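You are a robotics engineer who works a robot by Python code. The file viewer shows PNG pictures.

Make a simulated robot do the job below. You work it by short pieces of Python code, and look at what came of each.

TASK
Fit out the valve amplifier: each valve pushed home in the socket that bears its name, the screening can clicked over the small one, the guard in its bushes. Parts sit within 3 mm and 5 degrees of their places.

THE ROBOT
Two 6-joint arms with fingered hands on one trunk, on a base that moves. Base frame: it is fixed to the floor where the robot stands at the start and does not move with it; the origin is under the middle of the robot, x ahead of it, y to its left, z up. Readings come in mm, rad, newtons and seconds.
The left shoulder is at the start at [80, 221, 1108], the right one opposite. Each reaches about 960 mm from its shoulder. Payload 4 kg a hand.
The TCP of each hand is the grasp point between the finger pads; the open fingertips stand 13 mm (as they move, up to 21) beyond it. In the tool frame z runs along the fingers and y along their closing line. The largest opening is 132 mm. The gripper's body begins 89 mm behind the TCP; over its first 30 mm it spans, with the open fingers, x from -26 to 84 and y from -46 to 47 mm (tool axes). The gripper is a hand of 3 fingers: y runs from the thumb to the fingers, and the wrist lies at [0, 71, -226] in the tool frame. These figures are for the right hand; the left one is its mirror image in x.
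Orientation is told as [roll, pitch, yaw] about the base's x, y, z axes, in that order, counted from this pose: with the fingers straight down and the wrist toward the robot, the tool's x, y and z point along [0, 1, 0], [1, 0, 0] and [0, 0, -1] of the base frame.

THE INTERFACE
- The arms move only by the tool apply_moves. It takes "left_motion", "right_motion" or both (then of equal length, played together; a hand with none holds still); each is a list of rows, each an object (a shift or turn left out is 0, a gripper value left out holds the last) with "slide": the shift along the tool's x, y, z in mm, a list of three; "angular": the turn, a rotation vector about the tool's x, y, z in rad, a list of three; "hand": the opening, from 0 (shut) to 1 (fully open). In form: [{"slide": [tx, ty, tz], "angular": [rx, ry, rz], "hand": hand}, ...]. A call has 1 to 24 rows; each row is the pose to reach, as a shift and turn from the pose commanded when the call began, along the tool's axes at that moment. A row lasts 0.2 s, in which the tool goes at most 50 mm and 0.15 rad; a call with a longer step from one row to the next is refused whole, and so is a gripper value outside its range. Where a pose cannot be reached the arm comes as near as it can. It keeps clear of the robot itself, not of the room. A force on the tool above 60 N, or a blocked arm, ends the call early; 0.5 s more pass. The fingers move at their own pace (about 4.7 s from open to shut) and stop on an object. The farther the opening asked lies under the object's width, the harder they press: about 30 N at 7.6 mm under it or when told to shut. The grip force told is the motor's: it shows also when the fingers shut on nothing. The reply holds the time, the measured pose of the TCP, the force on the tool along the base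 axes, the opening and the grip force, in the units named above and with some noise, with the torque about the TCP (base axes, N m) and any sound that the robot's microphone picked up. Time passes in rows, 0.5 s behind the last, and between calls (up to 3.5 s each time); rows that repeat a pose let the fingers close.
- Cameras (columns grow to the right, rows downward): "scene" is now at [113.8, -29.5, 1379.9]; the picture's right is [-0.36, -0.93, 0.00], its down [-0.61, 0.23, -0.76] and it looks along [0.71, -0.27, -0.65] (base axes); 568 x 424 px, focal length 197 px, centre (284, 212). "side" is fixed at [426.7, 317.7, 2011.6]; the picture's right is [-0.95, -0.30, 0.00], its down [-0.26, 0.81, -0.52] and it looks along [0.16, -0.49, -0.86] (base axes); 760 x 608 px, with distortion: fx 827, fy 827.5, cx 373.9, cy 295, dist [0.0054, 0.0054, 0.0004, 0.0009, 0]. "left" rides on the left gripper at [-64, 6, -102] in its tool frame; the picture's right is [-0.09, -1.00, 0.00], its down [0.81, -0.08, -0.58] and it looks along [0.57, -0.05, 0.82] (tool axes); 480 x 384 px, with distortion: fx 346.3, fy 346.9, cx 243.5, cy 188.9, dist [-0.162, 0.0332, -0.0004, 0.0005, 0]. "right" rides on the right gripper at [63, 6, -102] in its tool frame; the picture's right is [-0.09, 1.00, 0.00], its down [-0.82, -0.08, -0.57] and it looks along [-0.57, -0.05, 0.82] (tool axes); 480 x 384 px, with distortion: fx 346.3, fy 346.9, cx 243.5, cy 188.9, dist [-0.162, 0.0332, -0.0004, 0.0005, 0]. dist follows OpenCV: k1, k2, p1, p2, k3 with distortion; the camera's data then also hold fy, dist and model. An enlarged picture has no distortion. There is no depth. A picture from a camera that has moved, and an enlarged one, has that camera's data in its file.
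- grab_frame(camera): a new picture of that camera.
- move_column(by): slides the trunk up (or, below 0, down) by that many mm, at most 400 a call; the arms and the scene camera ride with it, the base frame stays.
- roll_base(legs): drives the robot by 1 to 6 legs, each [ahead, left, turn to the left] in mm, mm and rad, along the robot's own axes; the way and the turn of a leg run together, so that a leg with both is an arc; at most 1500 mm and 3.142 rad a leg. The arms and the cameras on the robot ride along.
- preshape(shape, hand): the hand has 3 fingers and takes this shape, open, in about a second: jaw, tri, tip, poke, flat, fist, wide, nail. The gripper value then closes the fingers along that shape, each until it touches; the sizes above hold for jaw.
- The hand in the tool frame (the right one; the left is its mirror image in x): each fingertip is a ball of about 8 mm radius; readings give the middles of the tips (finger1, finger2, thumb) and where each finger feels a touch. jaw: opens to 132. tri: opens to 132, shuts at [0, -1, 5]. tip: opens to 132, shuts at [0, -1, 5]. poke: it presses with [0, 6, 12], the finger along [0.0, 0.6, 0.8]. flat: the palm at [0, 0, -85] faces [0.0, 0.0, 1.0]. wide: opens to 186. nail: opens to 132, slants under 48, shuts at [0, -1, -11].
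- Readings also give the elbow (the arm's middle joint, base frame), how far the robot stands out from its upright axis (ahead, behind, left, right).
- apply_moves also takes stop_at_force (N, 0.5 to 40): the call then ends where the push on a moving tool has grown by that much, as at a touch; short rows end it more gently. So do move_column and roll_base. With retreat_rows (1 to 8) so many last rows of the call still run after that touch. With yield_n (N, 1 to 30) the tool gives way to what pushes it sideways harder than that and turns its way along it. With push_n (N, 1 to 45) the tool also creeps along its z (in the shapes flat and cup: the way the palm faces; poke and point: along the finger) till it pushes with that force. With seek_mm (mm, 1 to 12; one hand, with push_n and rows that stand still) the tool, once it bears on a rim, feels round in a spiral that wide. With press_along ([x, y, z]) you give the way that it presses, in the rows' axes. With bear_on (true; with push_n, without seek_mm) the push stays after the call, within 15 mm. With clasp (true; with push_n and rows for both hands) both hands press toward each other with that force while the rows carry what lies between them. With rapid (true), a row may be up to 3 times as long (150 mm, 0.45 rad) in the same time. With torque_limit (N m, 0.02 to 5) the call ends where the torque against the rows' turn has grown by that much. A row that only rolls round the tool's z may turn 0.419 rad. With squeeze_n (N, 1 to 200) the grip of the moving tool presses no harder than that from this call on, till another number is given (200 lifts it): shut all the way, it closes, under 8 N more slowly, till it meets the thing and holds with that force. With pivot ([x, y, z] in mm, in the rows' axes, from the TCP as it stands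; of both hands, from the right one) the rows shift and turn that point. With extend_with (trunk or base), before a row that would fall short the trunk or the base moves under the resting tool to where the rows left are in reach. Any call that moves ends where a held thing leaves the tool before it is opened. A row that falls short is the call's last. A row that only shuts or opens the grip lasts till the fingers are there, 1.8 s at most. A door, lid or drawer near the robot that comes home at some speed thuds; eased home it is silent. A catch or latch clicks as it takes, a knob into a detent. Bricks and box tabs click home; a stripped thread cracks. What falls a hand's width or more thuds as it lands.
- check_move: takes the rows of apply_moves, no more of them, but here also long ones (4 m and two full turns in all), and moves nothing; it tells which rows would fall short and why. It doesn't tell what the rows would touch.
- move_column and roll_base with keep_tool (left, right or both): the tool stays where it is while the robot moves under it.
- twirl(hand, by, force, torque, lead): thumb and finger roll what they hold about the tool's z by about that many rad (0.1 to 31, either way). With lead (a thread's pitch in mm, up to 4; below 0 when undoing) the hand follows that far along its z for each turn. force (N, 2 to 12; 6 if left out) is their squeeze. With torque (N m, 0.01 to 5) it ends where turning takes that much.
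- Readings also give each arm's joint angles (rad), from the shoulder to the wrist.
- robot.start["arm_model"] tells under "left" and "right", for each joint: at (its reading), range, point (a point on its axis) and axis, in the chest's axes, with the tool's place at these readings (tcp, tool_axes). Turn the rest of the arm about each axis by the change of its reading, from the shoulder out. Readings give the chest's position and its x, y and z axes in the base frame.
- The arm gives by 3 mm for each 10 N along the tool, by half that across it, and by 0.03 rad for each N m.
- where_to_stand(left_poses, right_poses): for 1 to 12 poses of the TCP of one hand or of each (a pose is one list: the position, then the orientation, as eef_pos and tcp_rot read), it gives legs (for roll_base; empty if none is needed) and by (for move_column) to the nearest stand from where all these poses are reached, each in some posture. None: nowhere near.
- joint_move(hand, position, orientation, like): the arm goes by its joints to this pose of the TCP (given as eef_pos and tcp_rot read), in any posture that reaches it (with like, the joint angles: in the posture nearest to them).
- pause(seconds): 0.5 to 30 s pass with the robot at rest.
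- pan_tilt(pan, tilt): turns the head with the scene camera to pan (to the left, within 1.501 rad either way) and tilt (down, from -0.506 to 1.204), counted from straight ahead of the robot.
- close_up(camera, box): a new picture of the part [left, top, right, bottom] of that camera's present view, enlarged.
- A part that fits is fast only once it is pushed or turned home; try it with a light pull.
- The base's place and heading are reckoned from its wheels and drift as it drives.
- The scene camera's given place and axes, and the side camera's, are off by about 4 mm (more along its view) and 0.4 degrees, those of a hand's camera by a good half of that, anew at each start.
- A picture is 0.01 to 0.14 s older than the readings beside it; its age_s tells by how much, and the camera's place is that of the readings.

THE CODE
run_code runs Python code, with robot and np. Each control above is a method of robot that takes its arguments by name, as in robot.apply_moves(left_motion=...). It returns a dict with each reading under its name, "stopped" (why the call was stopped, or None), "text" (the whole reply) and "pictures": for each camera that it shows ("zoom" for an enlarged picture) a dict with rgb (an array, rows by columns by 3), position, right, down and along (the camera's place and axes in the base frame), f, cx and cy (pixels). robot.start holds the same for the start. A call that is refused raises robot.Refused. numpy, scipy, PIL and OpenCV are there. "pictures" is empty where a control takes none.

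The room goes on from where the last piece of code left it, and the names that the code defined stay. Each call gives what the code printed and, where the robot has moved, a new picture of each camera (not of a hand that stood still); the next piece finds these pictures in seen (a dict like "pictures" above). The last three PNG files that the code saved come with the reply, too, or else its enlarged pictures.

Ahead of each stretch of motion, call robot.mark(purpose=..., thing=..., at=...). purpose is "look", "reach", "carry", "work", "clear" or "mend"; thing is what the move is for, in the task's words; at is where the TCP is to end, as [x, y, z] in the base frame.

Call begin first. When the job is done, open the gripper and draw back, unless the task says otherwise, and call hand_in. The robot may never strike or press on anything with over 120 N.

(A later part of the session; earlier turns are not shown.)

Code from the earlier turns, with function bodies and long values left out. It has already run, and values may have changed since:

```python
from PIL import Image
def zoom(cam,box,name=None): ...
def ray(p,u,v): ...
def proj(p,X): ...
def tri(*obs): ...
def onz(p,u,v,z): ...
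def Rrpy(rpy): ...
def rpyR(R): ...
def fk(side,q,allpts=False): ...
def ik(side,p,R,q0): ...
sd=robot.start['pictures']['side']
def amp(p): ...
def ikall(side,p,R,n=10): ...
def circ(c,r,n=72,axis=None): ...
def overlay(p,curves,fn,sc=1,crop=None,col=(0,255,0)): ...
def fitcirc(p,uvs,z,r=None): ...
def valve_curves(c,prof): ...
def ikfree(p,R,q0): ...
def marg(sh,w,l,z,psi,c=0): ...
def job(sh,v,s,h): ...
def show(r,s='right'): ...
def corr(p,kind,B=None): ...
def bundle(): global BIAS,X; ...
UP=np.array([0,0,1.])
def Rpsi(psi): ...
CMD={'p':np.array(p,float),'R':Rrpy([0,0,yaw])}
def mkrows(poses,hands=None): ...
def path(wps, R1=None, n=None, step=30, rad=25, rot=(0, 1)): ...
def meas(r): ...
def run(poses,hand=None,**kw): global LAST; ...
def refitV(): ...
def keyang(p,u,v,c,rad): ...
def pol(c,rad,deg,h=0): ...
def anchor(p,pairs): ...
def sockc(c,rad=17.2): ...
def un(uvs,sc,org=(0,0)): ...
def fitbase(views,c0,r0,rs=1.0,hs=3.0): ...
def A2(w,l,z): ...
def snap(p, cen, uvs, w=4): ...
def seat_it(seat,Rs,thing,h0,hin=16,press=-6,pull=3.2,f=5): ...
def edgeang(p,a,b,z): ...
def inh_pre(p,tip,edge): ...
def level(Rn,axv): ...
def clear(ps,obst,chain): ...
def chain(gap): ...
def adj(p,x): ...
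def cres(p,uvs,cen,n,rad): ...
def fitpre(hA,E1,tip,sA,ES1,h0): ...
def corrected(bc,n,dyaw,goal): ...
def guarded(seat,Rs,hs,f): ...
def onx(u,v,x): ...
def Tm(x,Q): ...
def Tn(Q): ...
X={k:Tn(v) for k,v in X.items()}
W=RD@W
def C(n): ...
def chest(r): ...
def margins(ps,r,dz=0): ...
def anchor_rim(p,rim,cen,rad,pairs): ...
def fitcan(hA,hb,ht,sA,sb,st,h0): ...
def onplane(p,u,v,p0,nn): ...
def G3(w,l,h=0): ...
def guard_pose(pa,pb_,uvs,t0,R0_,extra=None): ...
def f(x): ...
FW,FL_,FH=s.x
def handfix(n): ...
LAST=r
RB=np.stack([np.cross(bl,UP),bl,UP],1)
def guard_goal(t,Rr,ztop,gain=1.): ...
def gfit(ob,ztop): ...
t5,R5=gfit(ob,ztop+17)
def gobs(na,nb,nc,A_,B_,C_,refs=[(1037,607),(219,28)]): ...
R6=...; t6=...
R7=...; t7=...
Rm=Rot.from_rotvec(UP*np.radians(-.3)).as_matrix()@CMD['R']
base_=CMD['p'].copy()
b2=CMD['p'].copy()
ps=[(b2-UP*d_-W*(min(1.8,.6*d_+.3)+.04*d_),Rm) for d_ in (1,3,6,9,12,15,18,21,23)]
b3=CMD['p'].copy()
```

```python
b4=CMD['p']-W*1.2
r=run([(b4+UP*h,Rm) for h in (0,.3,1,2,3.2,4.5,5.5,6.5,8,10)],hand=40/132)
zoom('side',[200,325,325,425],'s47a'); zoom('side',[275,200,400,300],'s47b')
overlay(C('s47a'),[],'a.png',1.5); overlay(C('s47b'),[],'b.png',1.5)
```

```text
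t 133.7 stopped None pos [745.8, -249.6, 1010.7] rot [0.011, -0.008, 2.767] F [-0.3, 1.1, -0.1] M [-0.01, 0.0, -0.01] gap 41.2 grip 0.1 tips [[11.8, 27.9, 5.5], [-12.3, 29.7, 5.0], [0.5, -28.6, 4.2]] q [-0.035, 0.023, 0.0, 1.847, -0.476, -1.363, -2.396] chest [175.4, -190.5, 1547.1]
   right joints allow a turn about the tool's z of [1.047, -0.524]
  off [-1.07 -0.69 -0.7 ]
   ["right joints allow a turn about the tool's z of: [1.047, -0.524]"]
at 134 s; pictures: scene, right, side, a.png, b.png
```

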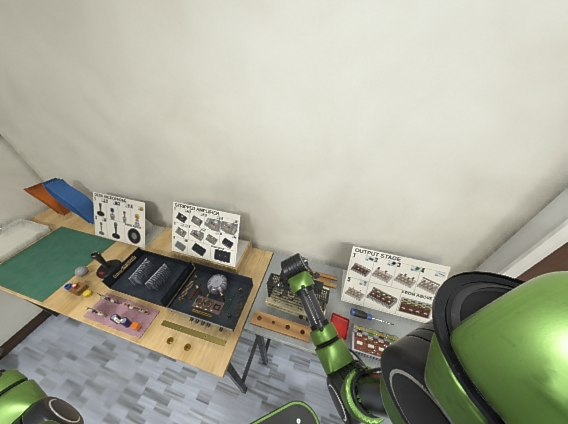

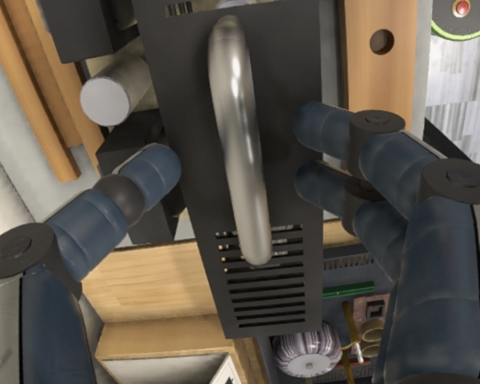

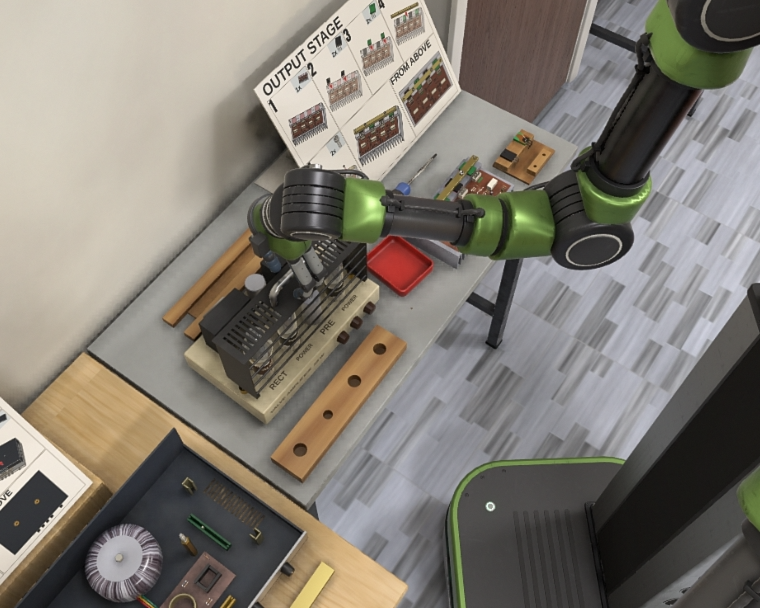

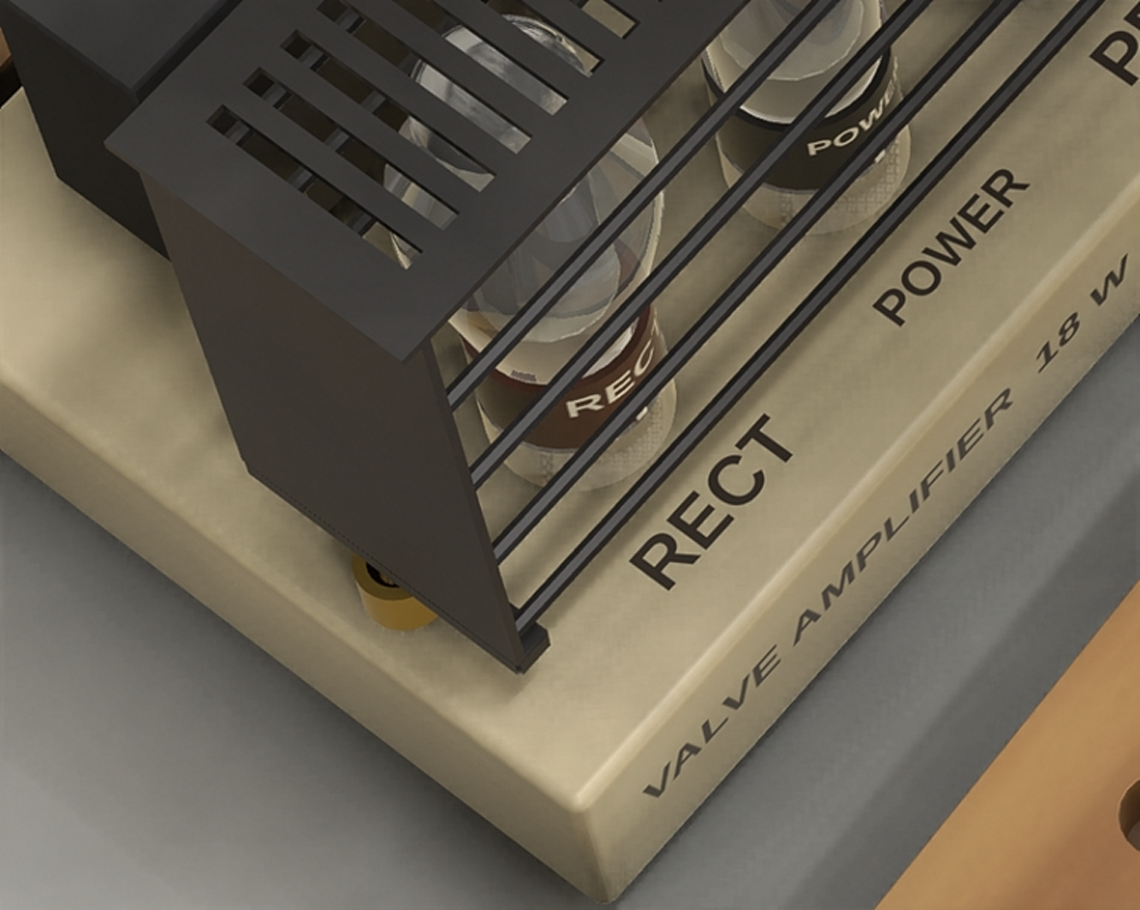

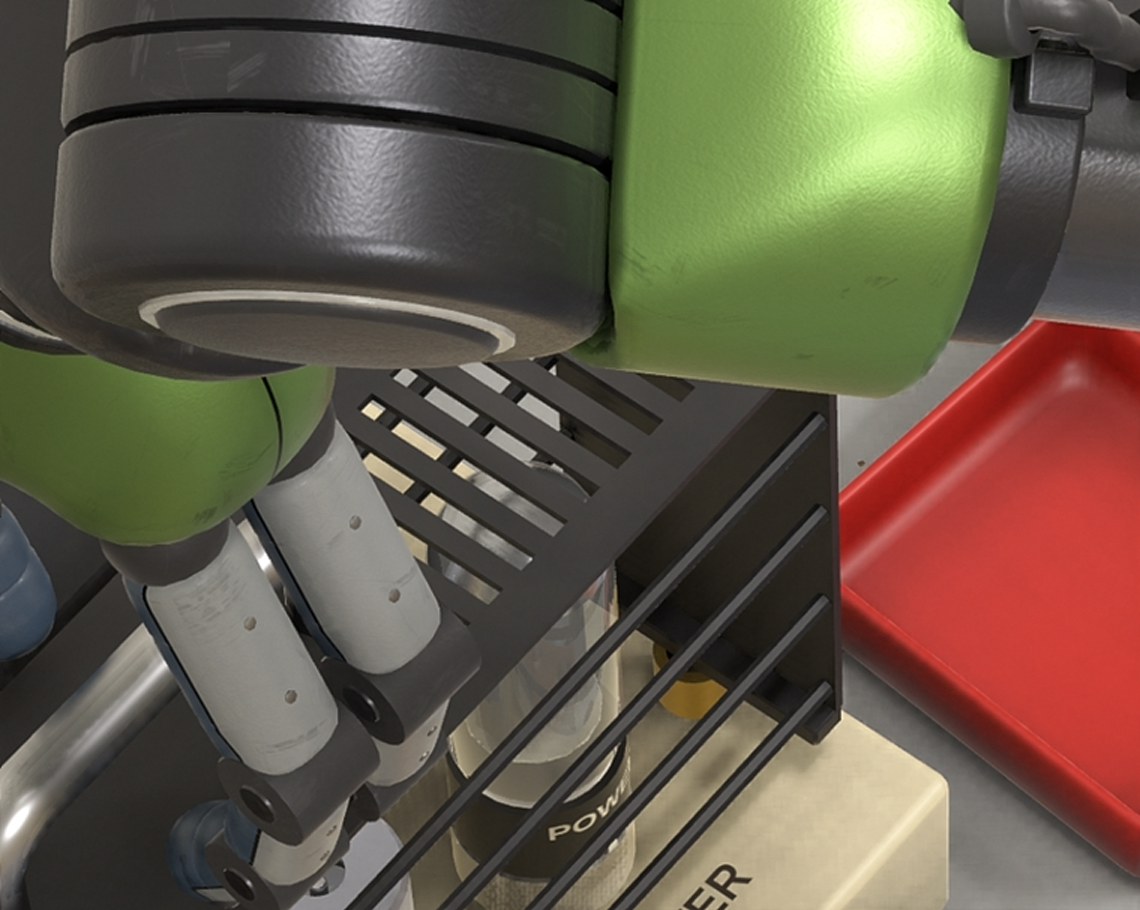

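```python
end=A2(-115,-15,1110); ps=path([CMD['p']+UP*85,end],Rpsi(180),n=10,rad=35); mg=margins(ps,LAST); print(mg)
robot.mark(purpose='clear',thing='guard',at=list(end))
if min(mg)[0]>.03:
    r=run(ps,hand=.65)
    zoom('side',[170,205,400,430],'s48'); zoom('scene',[245,250,355,345],'c48'); zoom('side',[280,215,405,315],'s48b')
    overlay(C('s48'),[],'a.png',1.5); overlay(C('c48'),[],'b.png',2)
    now=robot.grab_frame(camera='side')['pictures']['side']['rgb']; Image.fromarray(np.hstack([sd['rgb'],now])).save('c.png')
```

```text
[(0.58, 5), (0.55, 5), (0.52, 4), (0.46, 4), (0.4, 4), (0.37, 4), (0.35, 4), (0.31, 2), (0.27, 2), (0.25, 2)]
t 136.2 stopped None pos [625.6, -224.0, 1108.2] rot [-0.013, 0.012, 2.804] F [-0.5, 0.2, 0.0] M [-0.01, 0.04, 0.01] gap 85.2 grip 0.1 tips [[11.3, 50.6, 4.4], [-11.7, 51.2, 5.6], [0.2, -51.9, 3.1]] q [-0.271, -0.157, 0.0, 2.328, -0.565, -1.688, -2.374] chest [175.0, -191.3, 1548.8]
   right joints allow a turn about the tool's z of [0.524, -0.524]
  off [-3.26  1.35 -1.8 ]
   ["right joints allow a turn about the tool's z of: [0.524, -0.524]"]
at 136 s; pictures: scene, right, side, a.png, b.png, c.png
```

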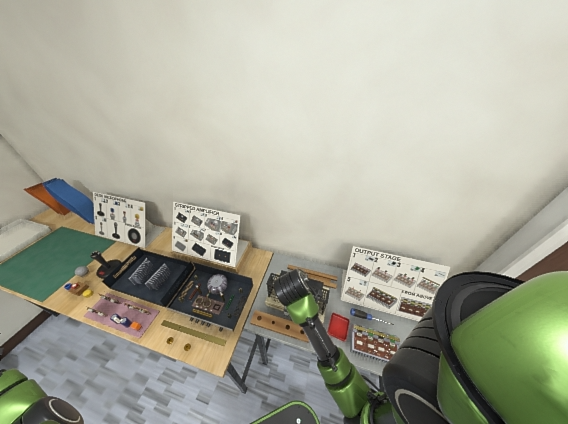

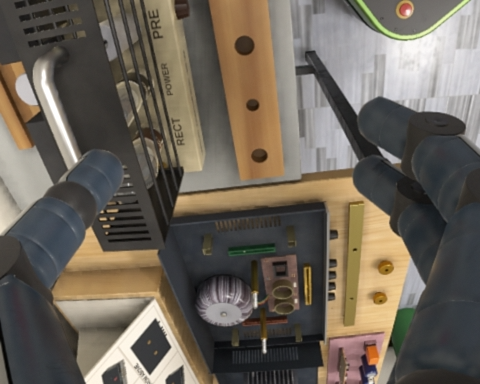

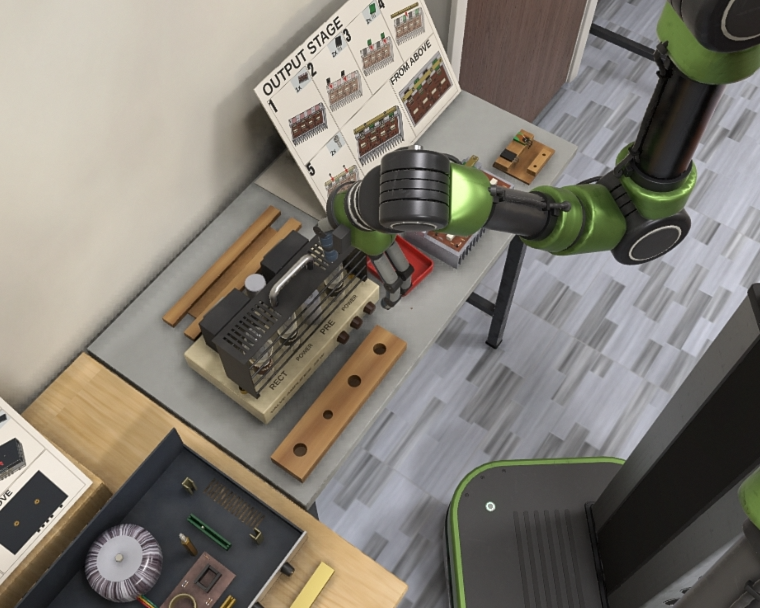

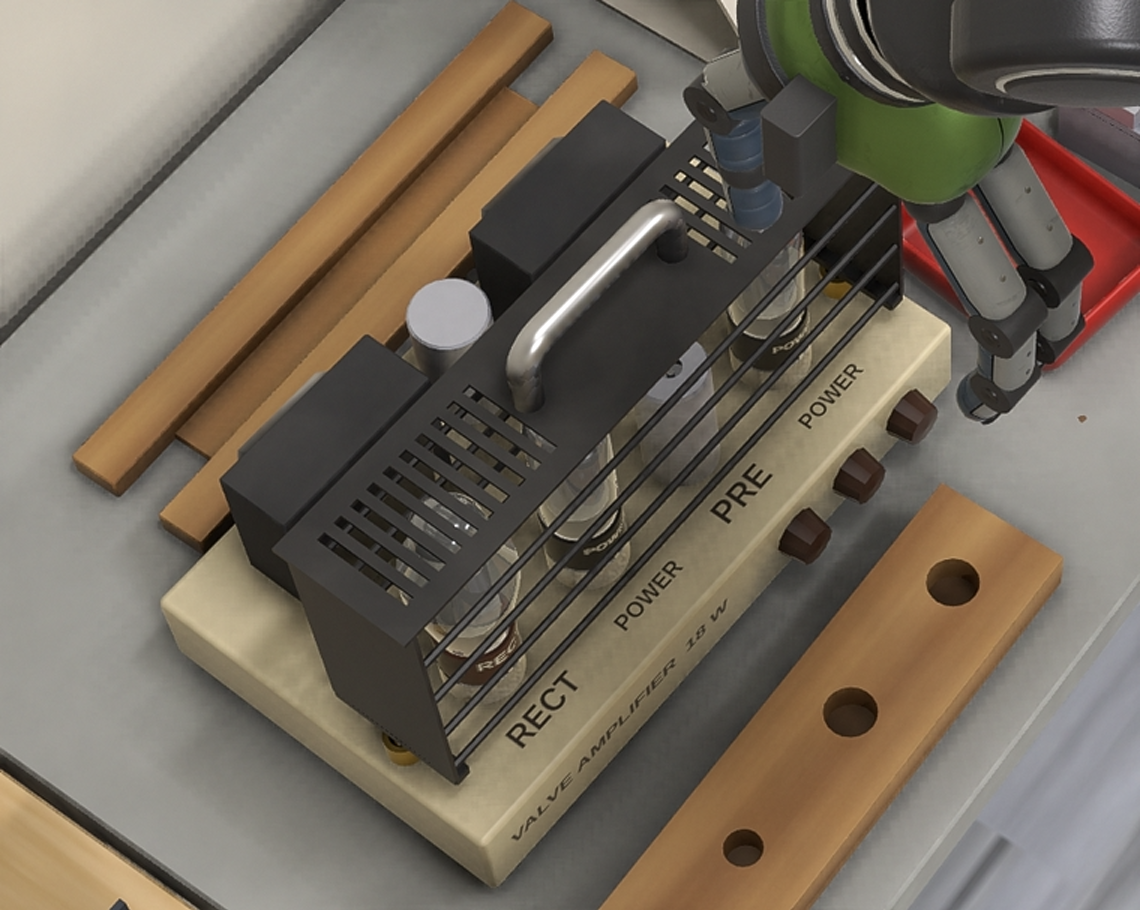

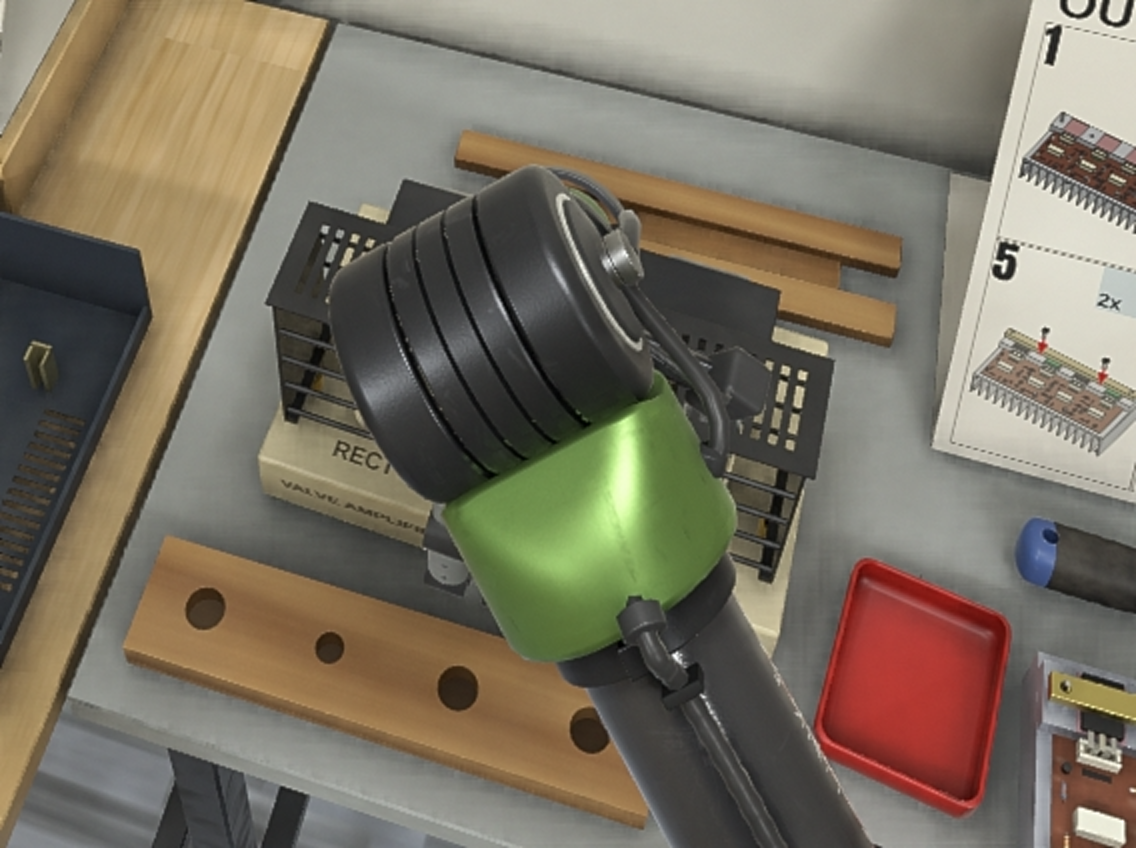

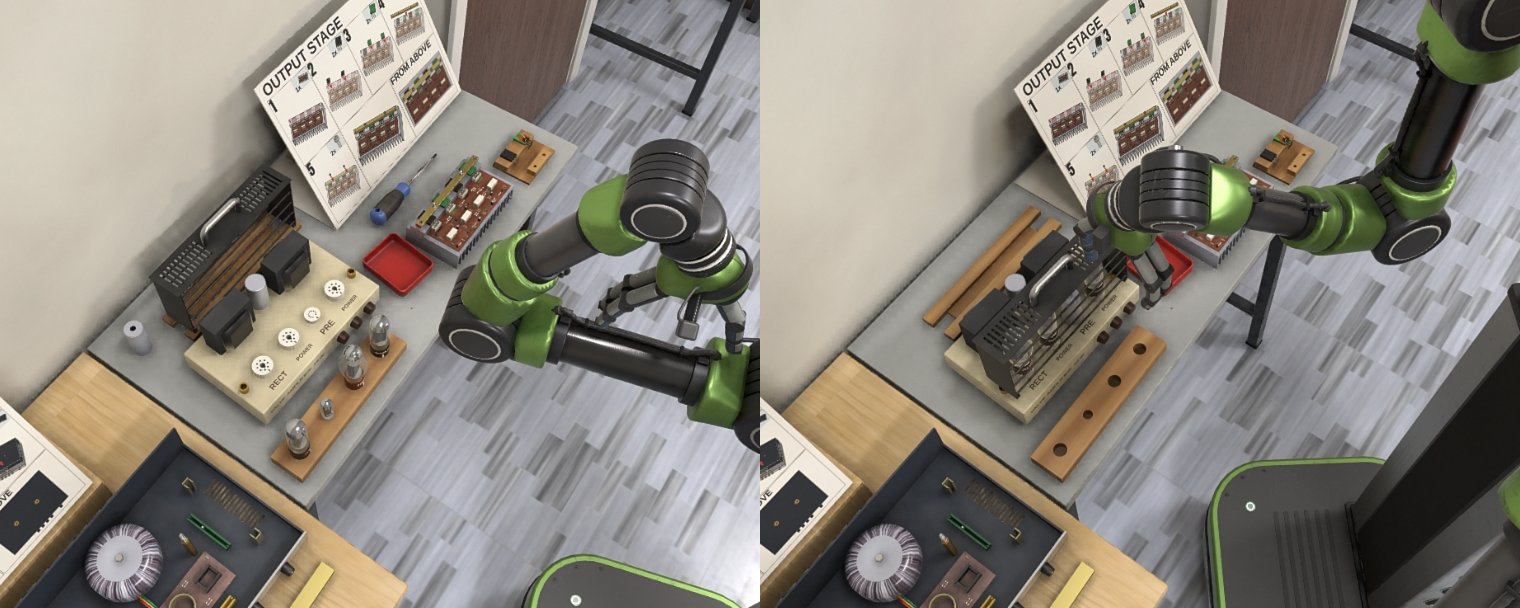

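Request:
hand_in()

```text
Handed in.
```

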